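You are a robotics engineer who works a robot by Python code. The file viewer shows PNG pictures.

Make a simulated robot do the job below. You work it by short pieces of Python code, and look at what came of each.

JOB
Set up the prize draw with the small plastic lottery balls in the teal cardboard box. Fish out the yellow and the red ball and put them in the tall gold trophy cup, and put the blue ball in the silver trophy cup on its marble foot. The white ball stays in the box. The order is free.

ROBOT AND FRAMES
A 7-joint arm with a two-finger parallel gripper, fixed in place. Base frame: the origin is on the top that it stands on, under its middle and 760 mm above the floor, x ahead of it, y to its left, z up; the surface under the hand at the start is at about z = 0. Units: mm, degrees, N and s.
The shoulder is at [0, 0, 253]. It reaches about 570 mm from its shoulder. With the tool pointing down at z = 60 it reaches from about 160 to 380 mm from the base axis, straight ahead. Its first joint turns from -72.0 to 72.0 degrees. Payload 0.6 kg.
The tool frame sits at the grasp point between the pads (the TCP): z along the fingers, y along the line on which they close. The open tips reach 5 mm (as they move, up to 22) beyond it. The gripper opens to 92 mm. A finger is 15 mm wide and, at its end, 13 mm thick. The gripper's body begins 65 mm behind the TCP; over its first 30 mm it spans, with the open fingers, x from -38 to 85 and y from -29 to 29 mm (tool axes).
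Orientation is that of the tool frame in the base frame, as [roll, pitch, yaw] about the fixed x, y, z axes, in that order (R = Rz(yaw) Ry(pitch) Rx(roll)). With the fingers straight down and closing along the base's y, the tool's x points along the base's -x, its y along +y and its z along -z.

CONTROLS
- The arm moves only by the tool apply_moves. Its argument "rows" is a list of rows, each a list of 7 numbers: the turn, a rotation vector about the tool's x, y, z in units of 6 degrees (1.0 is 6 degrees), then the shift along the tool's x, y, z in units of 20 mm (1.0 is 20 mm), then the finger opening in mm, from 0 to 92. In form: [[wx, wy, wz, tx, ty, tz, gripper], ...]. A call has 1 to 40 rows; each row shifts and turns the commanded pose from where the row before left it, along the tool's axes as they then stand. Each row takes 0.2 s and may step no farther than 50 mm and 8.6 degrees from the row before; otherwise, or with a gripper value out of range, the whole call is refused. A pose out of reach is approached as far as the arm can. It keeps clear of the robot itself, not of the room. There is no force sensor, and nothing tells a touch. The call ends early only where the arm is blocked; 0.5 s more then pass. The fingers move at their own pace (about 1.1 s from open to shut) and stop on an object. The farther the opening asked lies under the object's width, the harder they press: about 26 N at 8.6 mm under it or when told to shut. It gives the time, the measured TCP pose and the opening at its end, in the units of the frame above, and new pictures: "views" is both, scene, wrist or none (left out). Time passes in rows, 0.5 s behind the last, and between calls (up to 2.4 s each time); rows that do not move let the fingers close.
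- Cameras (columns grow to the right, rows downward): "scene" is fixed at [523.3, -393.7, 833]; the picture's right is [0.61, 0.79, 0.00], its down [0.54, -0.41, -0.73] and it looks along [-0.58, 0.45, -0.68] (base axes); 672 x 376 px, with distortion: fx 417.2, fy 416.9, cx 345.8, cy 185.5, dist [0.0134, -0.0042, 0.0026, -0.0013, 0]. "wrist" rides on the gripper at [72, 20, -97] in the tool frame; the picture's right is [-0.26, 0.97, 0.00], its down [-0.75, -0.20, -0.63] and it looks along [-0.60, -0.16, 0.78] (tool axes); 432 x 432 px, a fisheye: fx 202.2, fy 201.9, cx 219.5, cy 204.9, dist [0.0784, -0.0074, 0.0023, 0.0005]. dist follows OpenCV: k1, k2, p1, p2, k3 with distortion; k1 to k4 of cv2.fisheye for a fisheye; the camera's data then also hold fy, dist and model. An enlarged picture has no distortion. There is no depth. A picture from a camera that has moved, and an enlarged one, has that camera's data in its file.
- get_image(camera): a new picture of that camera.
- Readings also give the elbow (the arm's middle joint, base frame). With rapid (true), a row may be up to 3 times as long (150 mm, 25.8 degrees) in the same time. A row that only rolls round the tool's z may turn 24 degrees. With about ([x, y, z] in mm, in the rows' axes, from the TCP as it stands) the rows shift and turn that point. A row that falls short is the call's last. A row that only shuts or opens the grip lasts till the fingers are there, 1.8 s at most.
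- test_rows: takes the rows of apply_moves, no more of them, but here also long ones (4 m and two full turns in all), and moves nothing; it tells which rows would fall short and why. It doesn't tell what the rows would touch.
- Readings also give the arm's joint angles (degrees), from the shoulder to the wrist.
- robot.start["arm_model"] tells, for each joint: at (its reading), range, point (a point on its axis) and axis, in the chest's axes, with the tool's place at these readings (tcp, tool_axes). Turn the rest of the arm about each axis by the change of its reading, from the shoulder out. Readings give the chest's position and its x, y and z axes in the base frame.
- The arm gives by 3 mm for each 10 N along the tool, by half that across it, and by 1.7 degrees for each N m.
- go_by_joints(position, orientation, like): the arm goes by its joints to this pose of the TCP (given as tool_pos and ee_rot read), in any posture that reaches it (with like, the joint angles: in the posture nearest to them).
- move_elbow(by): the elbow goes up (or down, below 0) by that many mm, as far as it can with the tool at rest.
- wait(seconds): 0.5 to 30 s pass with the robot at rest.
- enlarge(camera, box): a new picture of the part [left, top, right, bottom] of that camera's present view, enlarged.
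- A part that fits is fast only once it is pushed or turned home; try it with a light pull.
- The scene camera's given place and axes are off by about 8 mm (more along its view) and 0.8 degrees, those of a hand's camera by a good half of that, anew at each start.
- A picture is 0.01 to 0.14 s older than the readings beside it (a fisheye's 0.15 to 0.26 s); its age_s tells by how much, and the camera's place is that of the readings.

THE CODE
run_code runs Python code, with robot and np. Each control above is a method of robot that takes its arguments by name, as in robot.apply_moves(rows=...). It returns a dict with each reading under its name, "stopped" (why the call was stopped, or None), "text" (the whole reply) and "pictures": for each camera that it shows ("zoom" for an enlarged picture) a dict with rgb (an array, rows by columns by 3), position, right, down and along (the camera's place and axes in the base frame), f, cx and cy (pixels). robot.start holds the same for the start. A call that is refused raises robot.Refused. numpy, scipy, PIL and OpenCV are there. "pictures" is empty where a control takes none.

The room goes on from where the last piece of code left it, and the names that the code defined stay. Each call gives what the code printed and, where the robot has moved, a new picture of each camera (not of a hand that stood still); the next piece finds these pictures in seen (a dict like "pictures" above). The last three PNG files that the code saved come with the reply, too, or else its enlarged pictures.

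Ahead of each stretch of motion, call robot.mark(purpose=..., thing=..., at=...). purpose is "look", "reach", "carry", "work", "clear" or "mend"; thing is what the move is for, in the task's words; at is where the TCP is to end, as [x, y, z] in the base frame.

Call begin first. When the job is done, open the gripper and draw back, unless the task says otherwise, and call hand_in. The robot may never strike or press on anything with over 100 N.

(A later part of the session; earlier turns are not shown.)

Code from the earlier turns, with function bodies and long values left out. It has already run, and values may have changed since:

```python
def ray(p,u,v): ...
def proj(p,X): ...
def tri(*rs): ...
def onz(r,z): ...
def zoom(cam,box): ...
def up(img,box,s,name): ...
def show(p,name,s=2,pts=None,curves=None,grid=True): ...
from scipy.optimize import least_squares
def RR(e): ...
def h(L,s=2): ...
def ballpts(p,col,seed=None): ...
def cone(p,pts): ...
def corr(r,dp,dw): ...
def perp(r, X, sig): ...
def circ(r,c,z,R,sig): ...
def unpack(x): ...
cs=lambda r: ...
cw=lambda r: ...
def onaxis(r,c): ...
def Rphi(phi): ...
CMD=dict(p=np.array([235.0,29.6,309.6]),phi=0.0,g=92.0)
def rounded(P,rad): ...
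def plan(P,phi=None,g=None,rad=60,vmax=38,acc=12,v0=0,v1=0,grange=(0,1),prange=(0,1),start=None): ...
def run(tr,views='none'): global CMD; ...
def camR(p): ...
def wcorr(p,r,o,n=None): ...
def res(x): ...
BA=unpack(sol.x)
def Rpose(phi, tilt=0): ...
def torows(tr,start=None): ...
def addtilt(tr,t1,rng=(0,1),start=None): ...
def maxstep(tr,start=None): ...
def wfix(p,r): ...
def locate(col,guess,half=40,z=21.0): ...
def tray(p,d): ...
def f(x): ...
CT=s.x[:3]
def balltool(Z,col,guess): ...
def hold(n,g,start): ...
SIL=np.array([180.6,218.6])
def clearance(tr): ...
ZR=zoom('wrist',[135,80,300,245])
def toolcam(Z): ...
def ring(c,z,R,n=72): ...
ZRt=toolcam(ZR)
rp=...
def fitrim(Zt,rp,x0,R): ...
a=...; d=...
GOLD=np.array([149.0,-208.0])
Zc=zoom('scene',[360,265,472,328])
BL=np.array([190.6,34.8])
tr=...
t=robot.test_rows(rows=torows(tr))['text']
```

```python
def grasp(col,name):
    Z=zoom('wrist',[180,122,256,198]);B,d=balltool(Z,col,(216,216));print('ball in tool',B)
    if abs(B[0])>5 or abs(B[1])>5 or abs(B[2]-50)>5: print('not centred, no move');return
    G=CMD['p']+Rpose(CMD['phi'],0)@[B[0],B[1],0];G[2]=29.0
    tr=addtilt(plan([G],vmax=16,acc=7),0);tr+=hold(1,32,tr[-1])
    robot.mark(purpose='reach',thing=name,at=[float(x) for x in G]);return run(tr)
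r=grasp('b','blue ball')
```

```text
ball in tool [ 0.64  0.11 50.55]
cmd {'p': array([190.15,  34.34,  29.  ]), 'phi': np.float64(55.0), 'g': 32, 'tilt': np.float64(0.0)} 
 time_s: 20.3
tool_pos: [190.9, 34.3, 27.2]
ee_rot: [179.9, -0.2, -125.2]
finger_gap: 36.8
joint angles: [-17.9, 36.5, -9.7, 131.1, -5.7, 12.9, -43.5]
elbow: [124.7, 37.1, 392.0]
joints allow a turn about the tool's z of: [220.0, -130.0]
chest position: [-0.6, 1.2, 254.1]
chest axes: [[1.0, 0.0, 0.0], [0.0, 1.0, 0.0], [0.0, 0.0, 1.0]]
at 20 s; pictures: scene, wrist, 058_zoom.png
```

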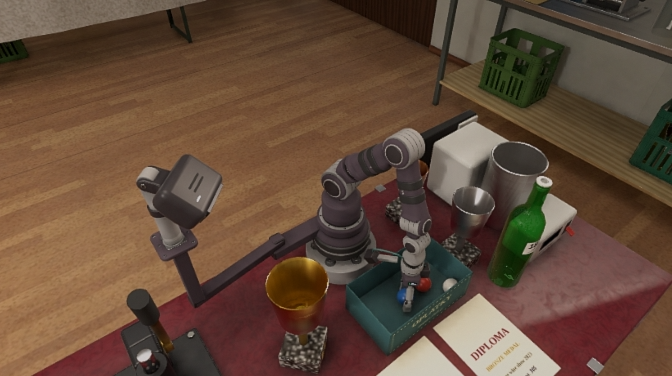

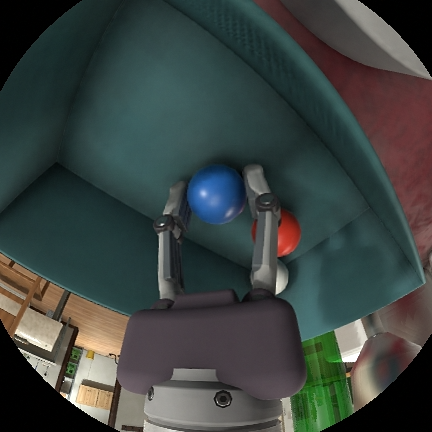

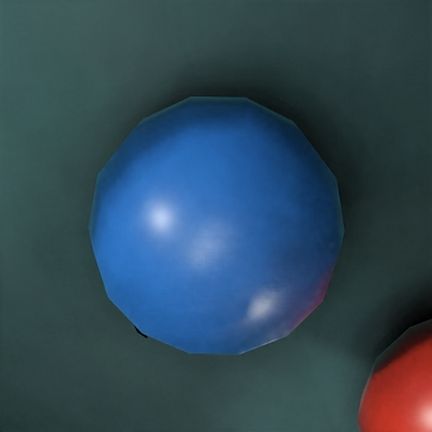

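```python
p=CMD['p']
tr=addtilt(plan([[p[0],p[1],170],[187,100,270],[SIL[0],SIL[1],270],[SIL[0],SIL[1],238]],rad=[60,60,32],vmax=40,acc=11),0)
for b,c in zip(tr,clearance(tr)): print(b['p'],round(b['phi']),b['g'],c)
t=robot.test_rows(rows=torows(tr))['text'];print(maxstep(tr),t)
if 'every row' in t and clearance(tr).min()>12:
    robot.mark(purpose='carry',thing='blue ball',at=[180.6,218.6,195]);r=run(tr)
    ZR2=zoom('wrist',[135,80,300,245]);ZR2t=toolcam(ZR2);show(ZR2t,'a.png',curves=[ring(SIL,202.6,44.1),ring(SIL,117,32)])
```

```text
[190.15  34.34  34.49] 55 32 [116.89  96.   167.51 168.97]
[190.15  34.34  49.72] 55 32 [114.96  94.14 167.51 171.31]
[190.15  34.34  74.71] 55 32 [111.8   91.1  167.51 168.21]
[190.15  34.34 109.27] 55 32 [107.43  91.12 167.51 168.62]
[189.99  37.59 146.76] 55 32 [110.73  86.82 165.14 165.14]
[189.5   47.89 182.94] 55 32 [119.75  88.52 163.17 162.73]
[188.68  64.91 216.49] 55 32 [143.    86.08 163.6  156.45]
[187.5   88.99 245.26] 55 32 [175.71  65.79 148.92 144.38]
[185.82 121.38 263.99] 55 32 [212.83  50.03 129.51 126.21]
[183.85 158.35 269.99] 55 32 [248.94  43.75 105.92  97.49]
[181.99 192.85 269.66] 55 32 [280.85  43.81  85.45  71.62]
[180.86 213.86 257.89] 55 32 [297.06  34.04  66.57  54.67]
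[180.61 218.33 243.48] 55 32 [297.6   21.74  57.38  48.84]
[180.6 218.6 238. ] 55 32 [296.61  17.34  55.41  47.49]
(14, np.float64(0.0), np.float64(37.629494725791005)) every row is in reach
cmd {'p': array([180.6, 218.6, 238. ]), 'phi': np.float64(55.0), 'g': 32, 'tilt': np.float64(0.0)} 
 time_s: 23.6
tool_pos: [181.8, 220.1, 237.3]
ee_rot: [-180.0, -0.2, -125.2]
finger_gap: 36.8
joint angles: [-50.3, 22.8, 2.8, 73.5, 10.7, 83.9, -12.6]
elbow: [57.0, 71.2, 418.7]
joints allow a turn about the tool's z of: [260.0, -250.0]
chest position: [-0.6, 1.2, 254.1]
chest axes: [[1.0, 0.0, 0.0], [0.0, 1.0, 0.0], [0.0, 0.0, 1.0]]
at 24 s; pictures: scene, wrist, a.png
```

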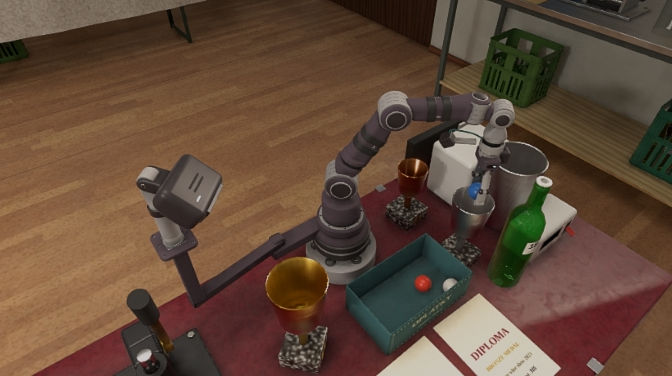

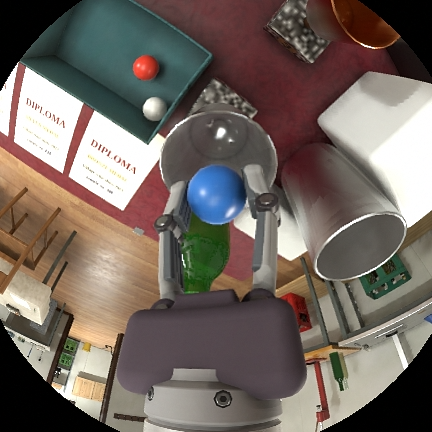

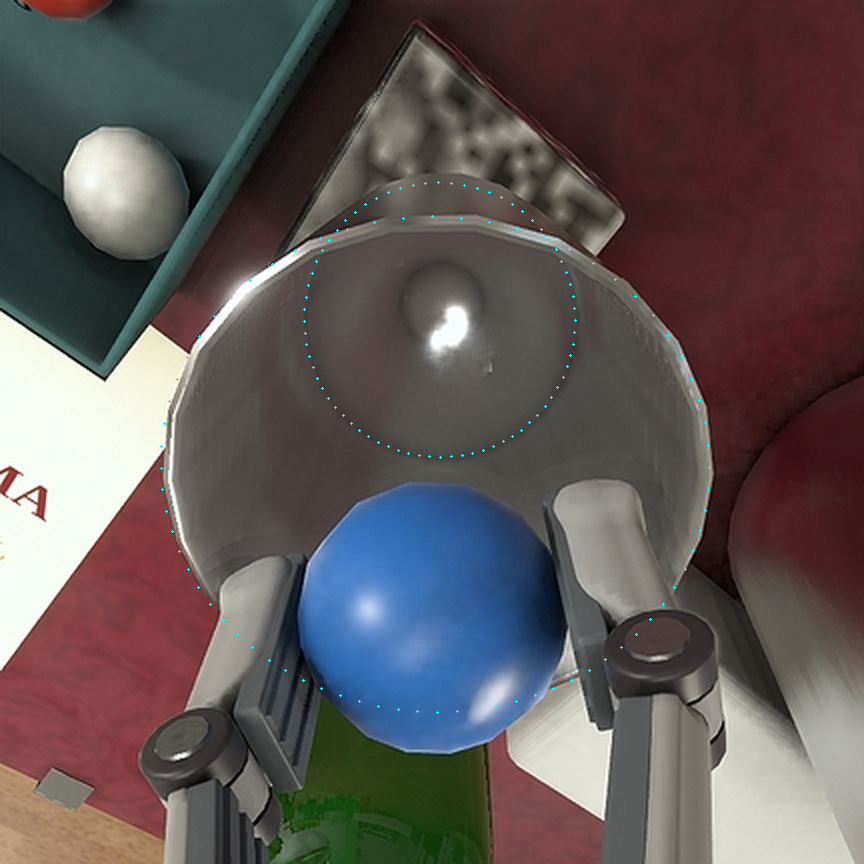

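```python
sx=fitrim(ZR2t,h([(165,460),(170,405),(195,345),(245,280),(320,232),(420,214),(485,218),(560,240),(625,283),(680,345),(706,410),(713,475),(700,540),(680,590),(185,555),(215,610),(565,685)]),[180,218,202],44.1)
SILc=(SIL+2*sx[:2])/3;print(SILc)
assert np.linalg.norm(sx[:2]-SIL)<4
robot.mark(purpose='carry',thing='blue ball',at=[float(SILc[0]),float(SILc[1]),195])
r=run(addtilt(plan([[SILc[0],SILc[1],195]],vmax=16,acc=7),0))
robot.mark(purpose='clear',thing='blue ball',at=[float(SILc[0]),float(SILc[1]),195])
r=run(hold(1,42.5,CMD))
```

```text
[179.9  218.6  203.17] [-0.4 -0.1 -0.1  0.4  0.6  0.  -0.1 -0.  -0.3 -0.1 -0.2 -0.1 -0.2  0.6
 -0.4  0.3  0. ]
[180.13 218.6 ]
cmd {'p': array([180.13, 218.6 , 195.  ]), 'phi': np.float64(55.0), 'g': 32, 'tilt': np.float64(0.0)} 
 time_s: 24.9
tool_pos: [180.8, 219.7, 194.0]
ee_rot: [-180.0, -0.2, -125.2]
finger_gap: 36.8
joint angles: [-46.7, 24.2, 7.4, 84.4, 9.7, 71.5, -10.6]
elbow: [66.6, 74.5, 416.9]
joints allow a turn about the tool's z of: [230.0, -220.0]
chest position: [-0.6, 1.2, 254.1]
chest axes: [[1.0, 0.0, 0.0], [0.0, 1.0, 0.0], [0.0, 0.0, 1.0]]
cmd {'p': array([180.13, 218.6 , 195.  ]), 'phi': np.float64(55.0), 'g': 42.5, 'tilt': np.float64(0.0)} 
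 time_s: 25.5
tool_pos: [180.8, 219.6, 193.8]
ee_rot: [179.9, -0.2, -125.2]
finger_gap: 42.5
joint angles: [-46.7, 24.2, 7.4, 84.5, 9.7, 71.5, -10.6]
elbow: [66.6, 74.5, 416.9]
joints allow a turn about the tool's z of: [230.0, -220.0]
chest position: [-0.6, 1.2, 254.1]
chest axes: [[1.0, 0.0, 0.0], [0.0, 1.0, 0.0], [0.0, 0.0, 1.0]]
at 26 s; pictures: scene, wrist
```

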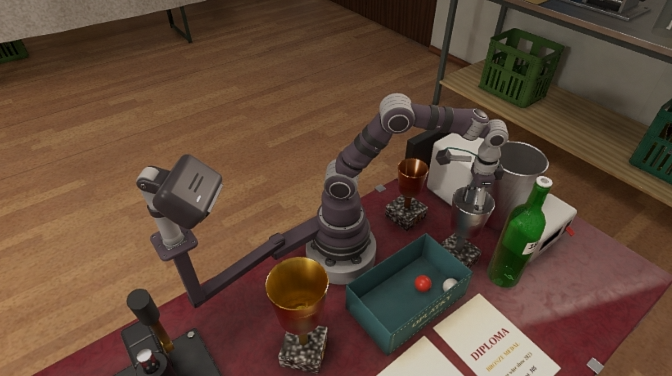

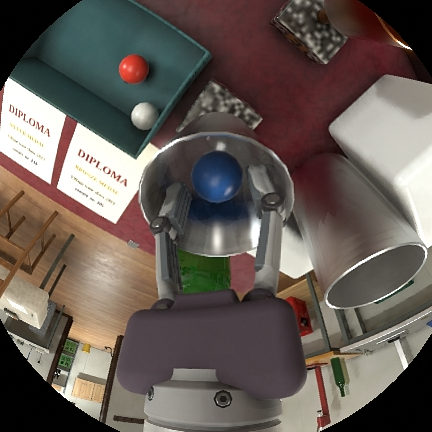

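```python
p=CMD['p'];RD=np.array([190.5,89.5])
tr=addtilt(plan([[p[0],p[1],265],[RD[0],RD[1],265],[RD[0],RD[1],72]],g=58,rad=[40,64],vmax=38,acc=10,grange=(0.4,1)),0)
for b,c in zip(tr,clearance(tr)): print(b['p'],round(b['phi']),b['g'],c)
t=robot.test_rows(rows=torows(tr))['text'];print(maxstep(tr),t)
if 'every row' in t and clearance(tr).min()>3 and clearance(tr)[3:].min()>15:
    robot.mark(purpose='reach',thing='red ball',at=[190.5,89.5,29]);r=run(tr)
```

```text
[180.13 218.6  200.57] 55 42.5 [290.7    4.91  51.45  39.53]
[180.13 218.6  216.1 ] 55 42.5 [292.58   6.8   52.78  42.99]
[180.31 216.44 241.41] 55 42.5 [295.27  18.16  57.51  49.65]
[182.29 191.74 263.7 ] 55 42.5 [277.82  37.93  82.8   69.98]
[185.32 154.   265.  ] 55 42.5 [243.06  40.41 105.82  99.17]
[188.27 117.27 257.58] 55 58 [206.54  44.97 128.91 125.87]
[190.17  93.59 229.25] 55 58 [174.27  53.21 140.48 135.67]
[190.5   89.5  191.73] 55 58 [161.97  53.2  133.33 130.27]
[190.5   89.5  153.77] 55 58 [162.03  38.06 122.12 122.12]
[190.5   89.5  118.61] 55 58 [161.16  36.51 120.66 121.77]
[190.5  89.5  93.1] 55 58 [164.    34.46 120.66 120.7 ]
[190.5   89.5   77.57] 55 58 [165.97  36.03 120.66 121.3 ]
[190.5  89.5  72. ] 55 58 [166.67  36.71 120.66 122.  ]
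(13, np.float64(0.0), np.float64(37.952832279616246)) every row is in reach
cmd {'p': array([190.5,  89.5,  72. ]), 'phi': np.float64(55.0), 'g': 58, 'tilt': np.float64(0.0)} 
 time_s: 28.8
tool_pos: [189.9, 89.9, 71.1]
ee_rot: [179.9, -0.1, -125.2]
finger_gap: 57.5
joint angles: [-25.3, 26.0, -0.1, 126.9, 0.0, 27.2, -29.6]
elbow: [95.0, 45.0, 415.8]
joints allow a turn about the tool's z of: [200.0, -140.0]
chest position: [-0.6, 1.2, 254.1]
chest axes: [[1.0, 0.0, 0.0], [0.0, 1.0, 0.0], [0.0, 0.0, 1.0]]
at 29 s; pictures: scene, wrist
```

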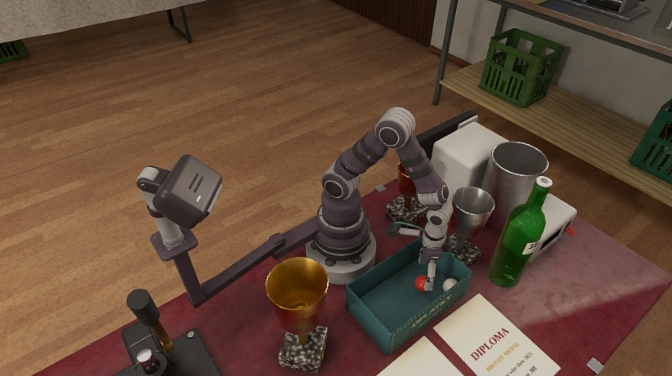

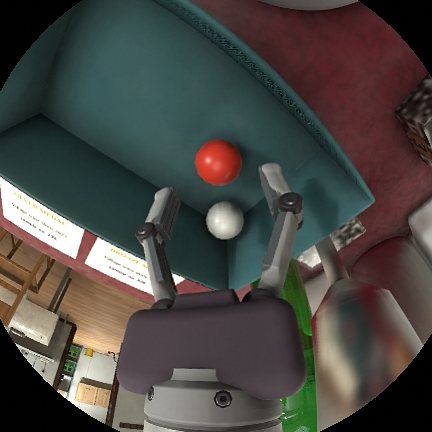

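```python
r=grasp('r','red ball')
```

```text
ball in tool [-2.1  -0.31 52.45]
cmd {'p': array([191.96,  91.05,  29.  ]), 'phi': np.float64(55.0), 'g': 32, 'tilt': np.float64(0.0)} 
 time_s: 31.1
tool_pos: [192.1, 91.5, 28.3]
ee_rot: [179.9, -0.1, -125.2]
finger_gap: 36.5
joint angles: [-27.8, 38.6, -2.9, 124.2, -1.8, 17.2, -28.7]
elbow: [119.4, 62.6, 385.1]
joints allow a turn about the tool's z of: [200.0, -140.0]
chest position: [-0.6, 1.2, 254.1]
chest axes: [[1.0, 0.0, 0.0], [0.0, 1.0, 0.0], [0.0, 0.0, 1.0]]
at 31 s; pictures: scene, wrist, 071_zoom.png
```

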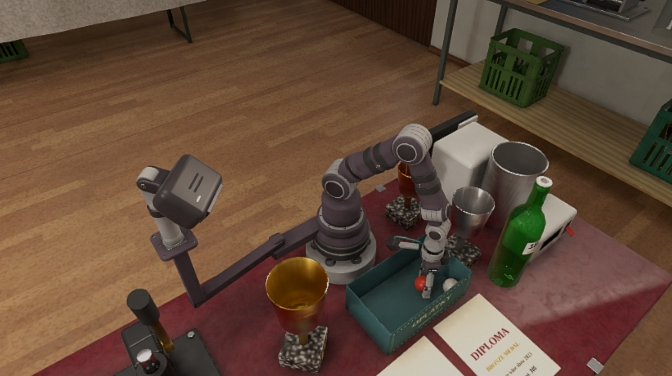

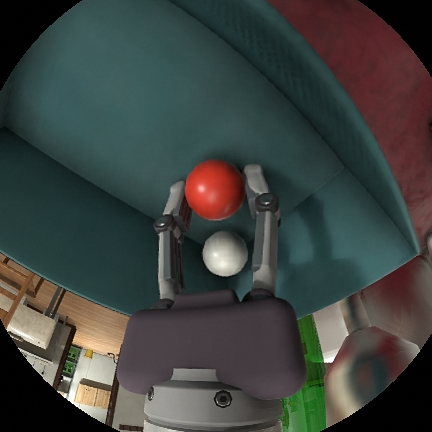

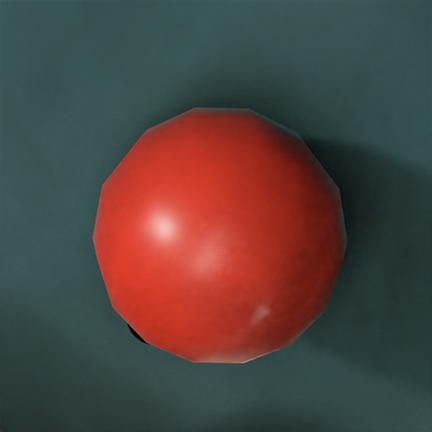

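```python
p=CMD['p']
tr=addtilt(plan([[p[0],p[1],175],[190,-55,305],[GOLD[0],GOLD[1],305],[GOLD[0],GOLD[1],272]],phi=5,rad=[65,70,33],vmax=40,acc=11,prange=(0.25,0.9)),0)
for b,c in zip(tr,clearance(tr)): print(b['p'],round(b['phi']),b['g'],c)
t=robot.test_rows(rows=torows(tr))['text'];print(maxstep(tr),t)
if 'every row' in t and clearance(tr).min()>15:
    robot.mark(purpose='carry',thing='red ball',at=[149,-208,212]);r=run(tr)
    ZR3=zoom('wrist',[135,80,300,245]);ZR3t=toolcam(ZR3);show(ZR3t,'a.png',curves=[ring(GOLD,237,51.8),ring(GOLD,140,37.8)])
```

```text
[191.96  91.05  34.68] 55 32 [173.04  39.79 115.81 115.81]
[191.96  91.05  50.27] 55 32 [171.07  37.89 118.55 119.05]
[191.96  91.05  75.82] 55 32 [167.84  34.78 118.55 119.4 ]
[191.96  91.03 111.01] 55 32 [163.42  35.99 118.56 120.41]
[191.89  86.26 148.64] 53 32 [159.81  39.25 121.96 121.96]
[191.7   71.57 183.58] 49 32 [145.79  69.68 140.24 139.07]
[191.38  47.88 213.2 ] 45 32 [130.69  97.2  169.49 164.02]
[191.    19.58 238.61] 40 32 [119.55 127.02 203.08 193.35]
[190.55  -8.93 263.77] 34 32 [118.86 158.44 230.98 224.24]
[188.17 -40.38 284.9 ] 29 32 [ 96.41 193.64 263.03 258.73]
[182.79 -75.28 298.78] 23 32 [ 68.8  230.55 298.58 296.56]
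[ 174.67 -111.89  304.69] 18 32 [ 48.34 266.96 335.03 334.92]
[ 164.91 -148.65  305.  ] 13 32 [ 41.34 302.47 371.22 371.22]
[ 155.8  -182.62  304.61] 9 32 [ 44.85 335.68 404.98 404.98]
[ 150.25 -203.32  292.44] 6 32 [ 35.2  353.68 423.5  423.5 ]
[ 149.07 -207.73  277.67] 5 32 [ 25.38 355.61 425.77 425.77]
[ 149. -208.  272.] 5 32 [ 22.05 355.08 425.35 425.35]
(17, np.float64(5.638436514978302), np.float64(38.03282589730457)) every row is in reach
cmd {'p': array([ 149., -208.,  272.]), 'phi': np.float64(5.0), 'g': 32, 'tilt': np.float64(0.0)} 
 time_s: 35.1
tool_pos: [150.3, -209.0, 272.1]
ee_rot: [179.8, 0.1, -174.9]
finger_gap: 36.5
joint angles: [55.8, 14.0, 0.8, 75.5, -4.7, 90.7, -55.4]
elbow: [40.9, -54.9, 431.2]
joints allow a turn about the tool's z of: [310.0, -160.0]
chest position: [-0.6, 1.2, 254.1]
chest axes: [[1.0, 0.0, 0.0], [0.0, 1.0, 0.0], [0.0, 0.0, 1.0]]
at 35 s; pictures: scene, wrist, a.png
```

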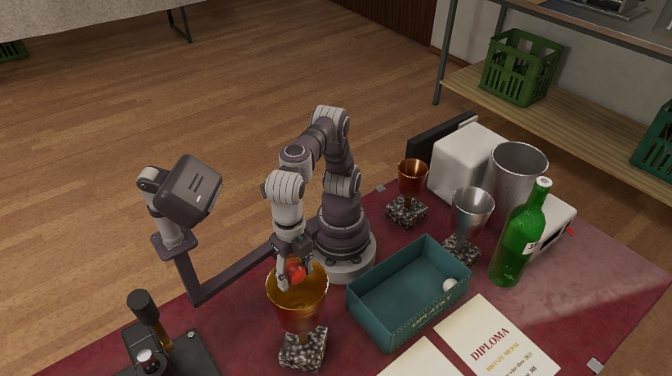

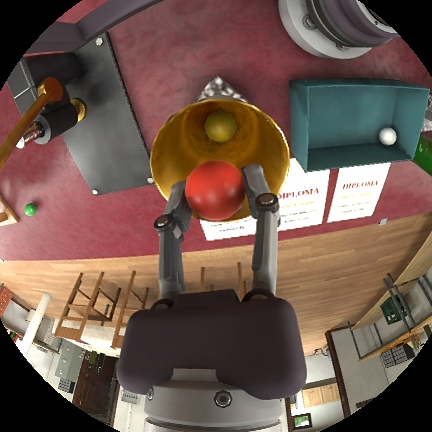

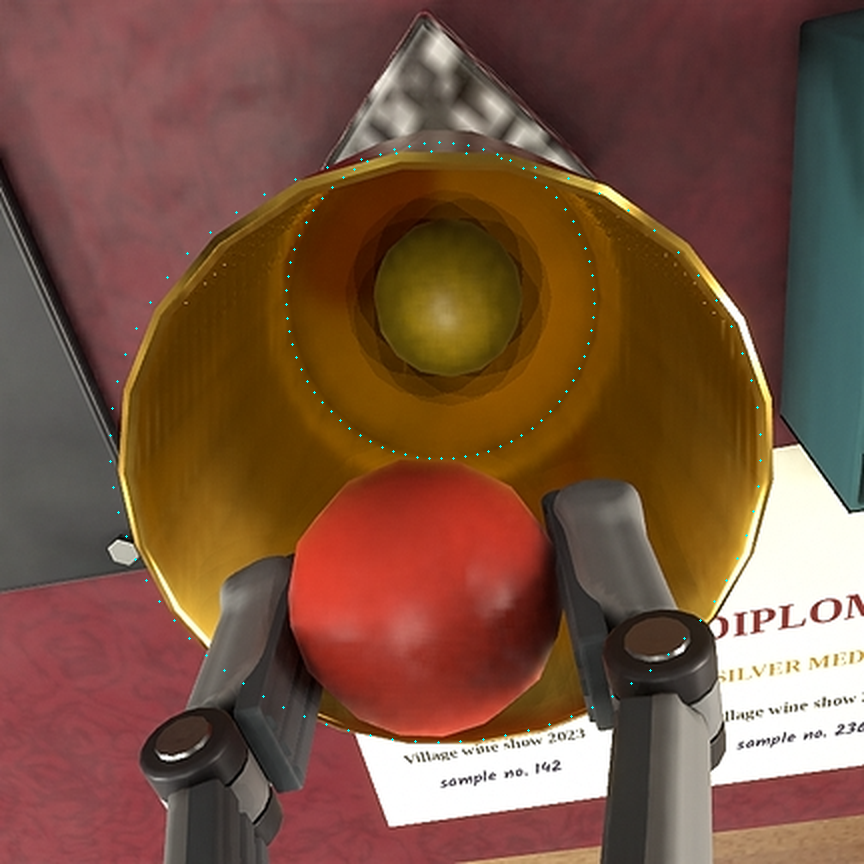

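```python
gx=fitrim(ZR3t,h([(118,450),(123,385),(148,315),(210,238),(310,175),(425,151),(545,165),(610,188),(690,250),(745,322),(772,410),(772,480),(755,545),(725,610),(440,743),(350,728),(175,620),(140,555)]),[150,-208,238],51.8)
d,a=cone(ZR3t,h([(375,297),(385,255),(415,228),(450,220),(490,232),(515,265),(521,300),(510,340),(480,368),(445,376),(410,366),(385,338)]));Y=ZR3t['position']+d*18.48/np.sin(a);print('yellow',Y)
d,a=cone(ZR3t,h([(288,590),(300,530),(340,482),(395,461),(460,461),(510,492),(550,545),(555,640),(525,700),(455,735),(390,732),(325,690)]));Rb=ZR3t['position']+d*18.48/np.sin(a);print('red',Rb,Rb-CMD['p'])
for dx in (0,-3,-5): print(dx,clearance([dict(p=np.r_[GOLD+[dx,0],212],phi=5,g=43)])[:,0])
```

```text
[ 148.65 -206.34  238.2 ] [-0.1  0.2  0.3  0.  -0.1 -0.3 -0.3  0.  -0.2  0.1  0.1  0.  -0.1  0.8
 -0.3 -0.8  0.7  0. ]
yellow [ 147.8  -205.88  131.15]
red [ 145.14 -208.4   267.41] [-3.86 -0.4  -4.59]
0 [8.4]
-3 [7.33]
-5 [6.51]
at 35 s; pictures: none, as the robot has not moved
```

```python
robot.mark(purpose='carry',thing='red ball',at=[148,-206.8,198])
r=run(addtilt(plan([[148,-206.8,198]],vmax=24,acc=9),0))
robot.mark(purpose='clear',thing='red ball',at=[148,-206.8,198])
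r=run(hold(1,44,CMD))
```

```text
cmd {'p': array([ 148. , -206.8,  198. ]), 'phi': np.float64(5.0), 'g': 32, 'tilt': np.float64(0.0)} 
 time_s: 36.9
tool_pos: [147.2, -204.1, 197.5]
ee_rot: [179.8, 0.1, -174.9]
finger_gap: 36.5
joint angles: [50.8, 14.5, -4.8, 97.6, -3.5, 68.1, -57.2]
elbow: [40.5, -52.9, 429.5]
joints allow a turn about the tool's z of: [240.0, -150.0]
chest position: [-0.6, 1.2, 254.1]
chest axes: [[1.0, 0.0, 0.0], [0.0, 1.0, 0.0], [0.0, 0.0, 1.0]]
cmd {'p': array([ 148. , -206.8,  198. ]), 'phi': np.float64(5.0), 'g': 44, 'tilt': np.float64(0.0)} 
 time_s: 37.6
tool_pos: [147.1, -204.1, 197.4]
ee_rot: [179.8, 0.1, -174.9]
finger_gap: 43.7
joint angles: [50.8, 14.5, -4.8, 97.6, -3.5, 68.1, -57.2]
elbow: [40.5, -52.9, 429.5]
joints allow a turn about the tool's z of: [240.0, -150.0]
chest position: [-0.6, 1.2, 254.1]
chest axes: [[1.0, 0.0, 0.0], [0.0, 1.0, 0.0], [0.0, 0.0, 1.0]]
at 38 s; pictures: scene, wrist
```

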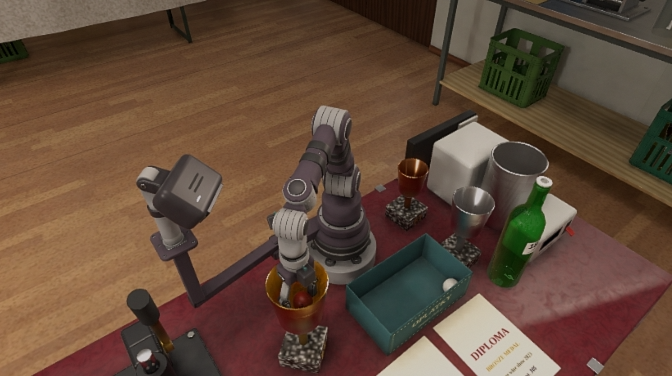

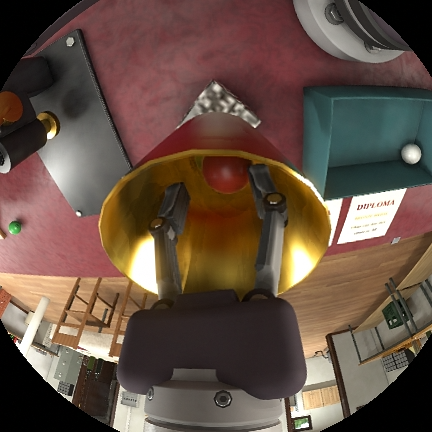

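```python
p=CMD['p']
tr=addtilt(plan([[p[0],p[1],335]],vmax=34,acc=10),0)
for b in tr:
    if b['p'][2]>295: b['g']=92
t=robot.test_rows(rows=torows(tr))['text'];print(t,[(round(b['p'][2]),b['g']) for b in tr])
if 'every row' in t:
    robot.mark(purpose='clear',thing='gold trophy cup',at=[float(p[0]),float(p[1]),335]);r=run(tr)
    A=zoom('wrist',[165,65,275,175]);show(A,'a.png')
    B_=zoom('scene',[380,120,590,300]);show(B_,'b.png')
    C_=zoom('scene',[240,220,500,376]);show(C_,'c.png')
import os;print(sorted(os.listdir('.')))
```

```text
every row is in reach [(203, 44), (216, 44), (237, 44), (266, 44), (296, 92), (317, 92), (330, 92), (335, 92)]
cmd {'p': array([ 148. , -206.8,  335. ]), 'phi': np.float64(5.0), 'g': 92, 'tilt': np.float64(0.0)} 
 time_s: 39.8
tool_pos: [149.0, -206.5, 332.9]
ee_rot: [179.9, 0.1, -174.9]
finger_gap: 91.8
joint angles: [57.9, 20.5, 5.1, 46.9, -4.4, 112.7, -54.2]
elbow: [44.5, -74.9, 424.3]
joints allow a turn about the tool's z of: [20.0, -130.0]
chest position: [-0.6, 1.2, 254.1]
chest axes: [[1.0, 0.0, 0.0], [0.0, 1.0, 0.0], [0.0, 0.0, 1.0]]
['.link', '.mark', '.new', '.shown', 'a.png', 'b.png', 'c.png', 'now.json', 'pics', 'printed.txt', 'w0.png', 'wf.png']
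at 40 s; pictures: scene, wrist, a.png, b.png, c.png
```

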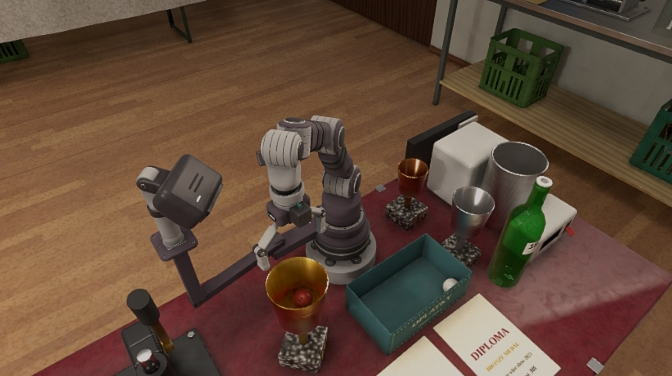

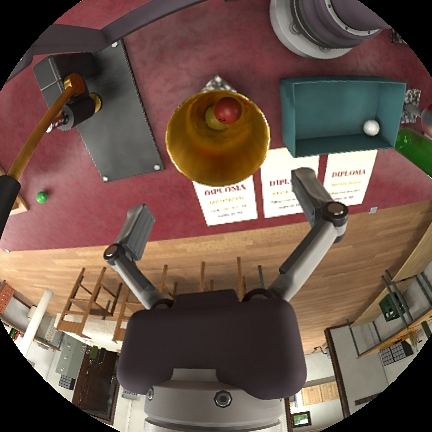

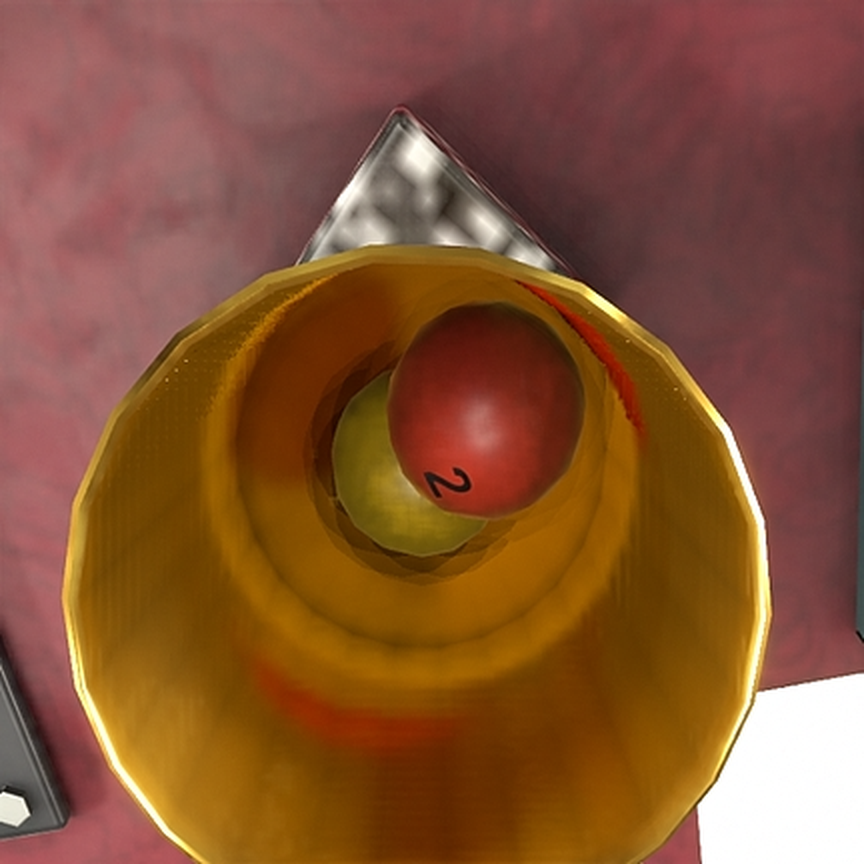

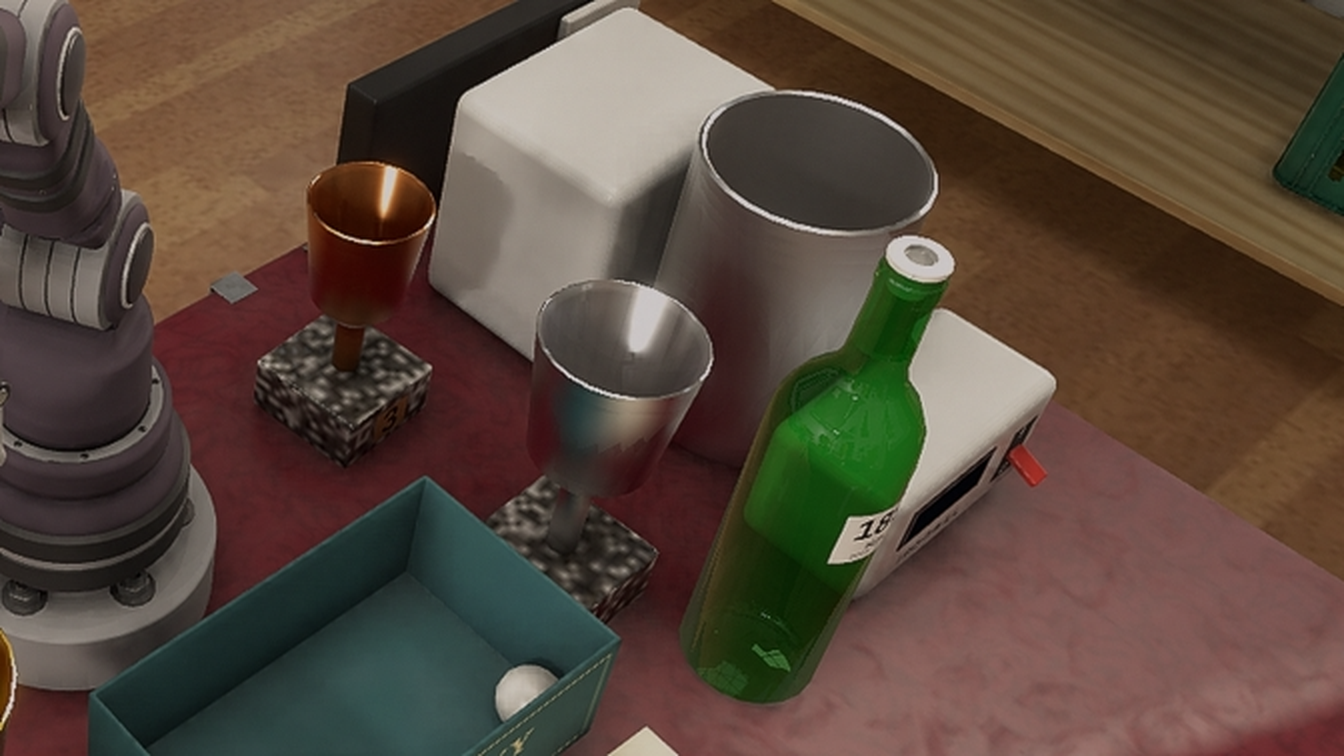

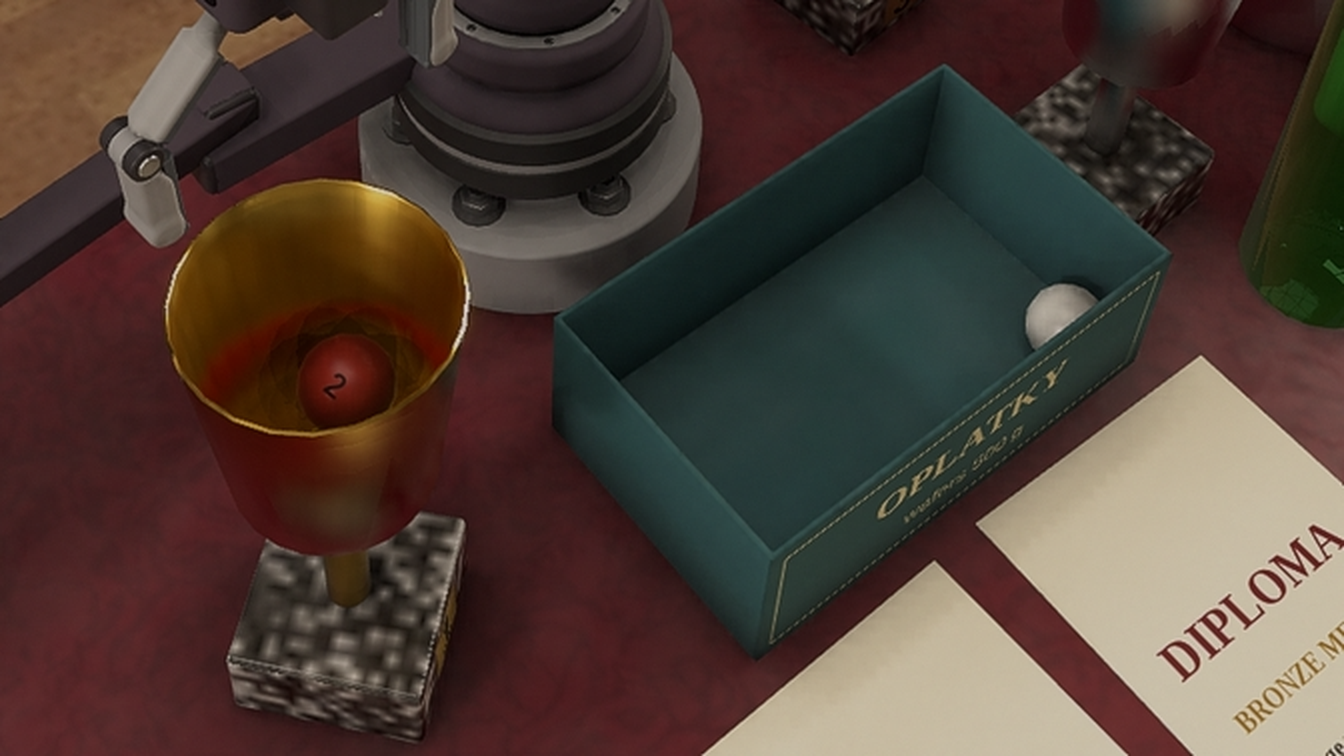

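Request:
hand_in()

```text
Handed in.
```

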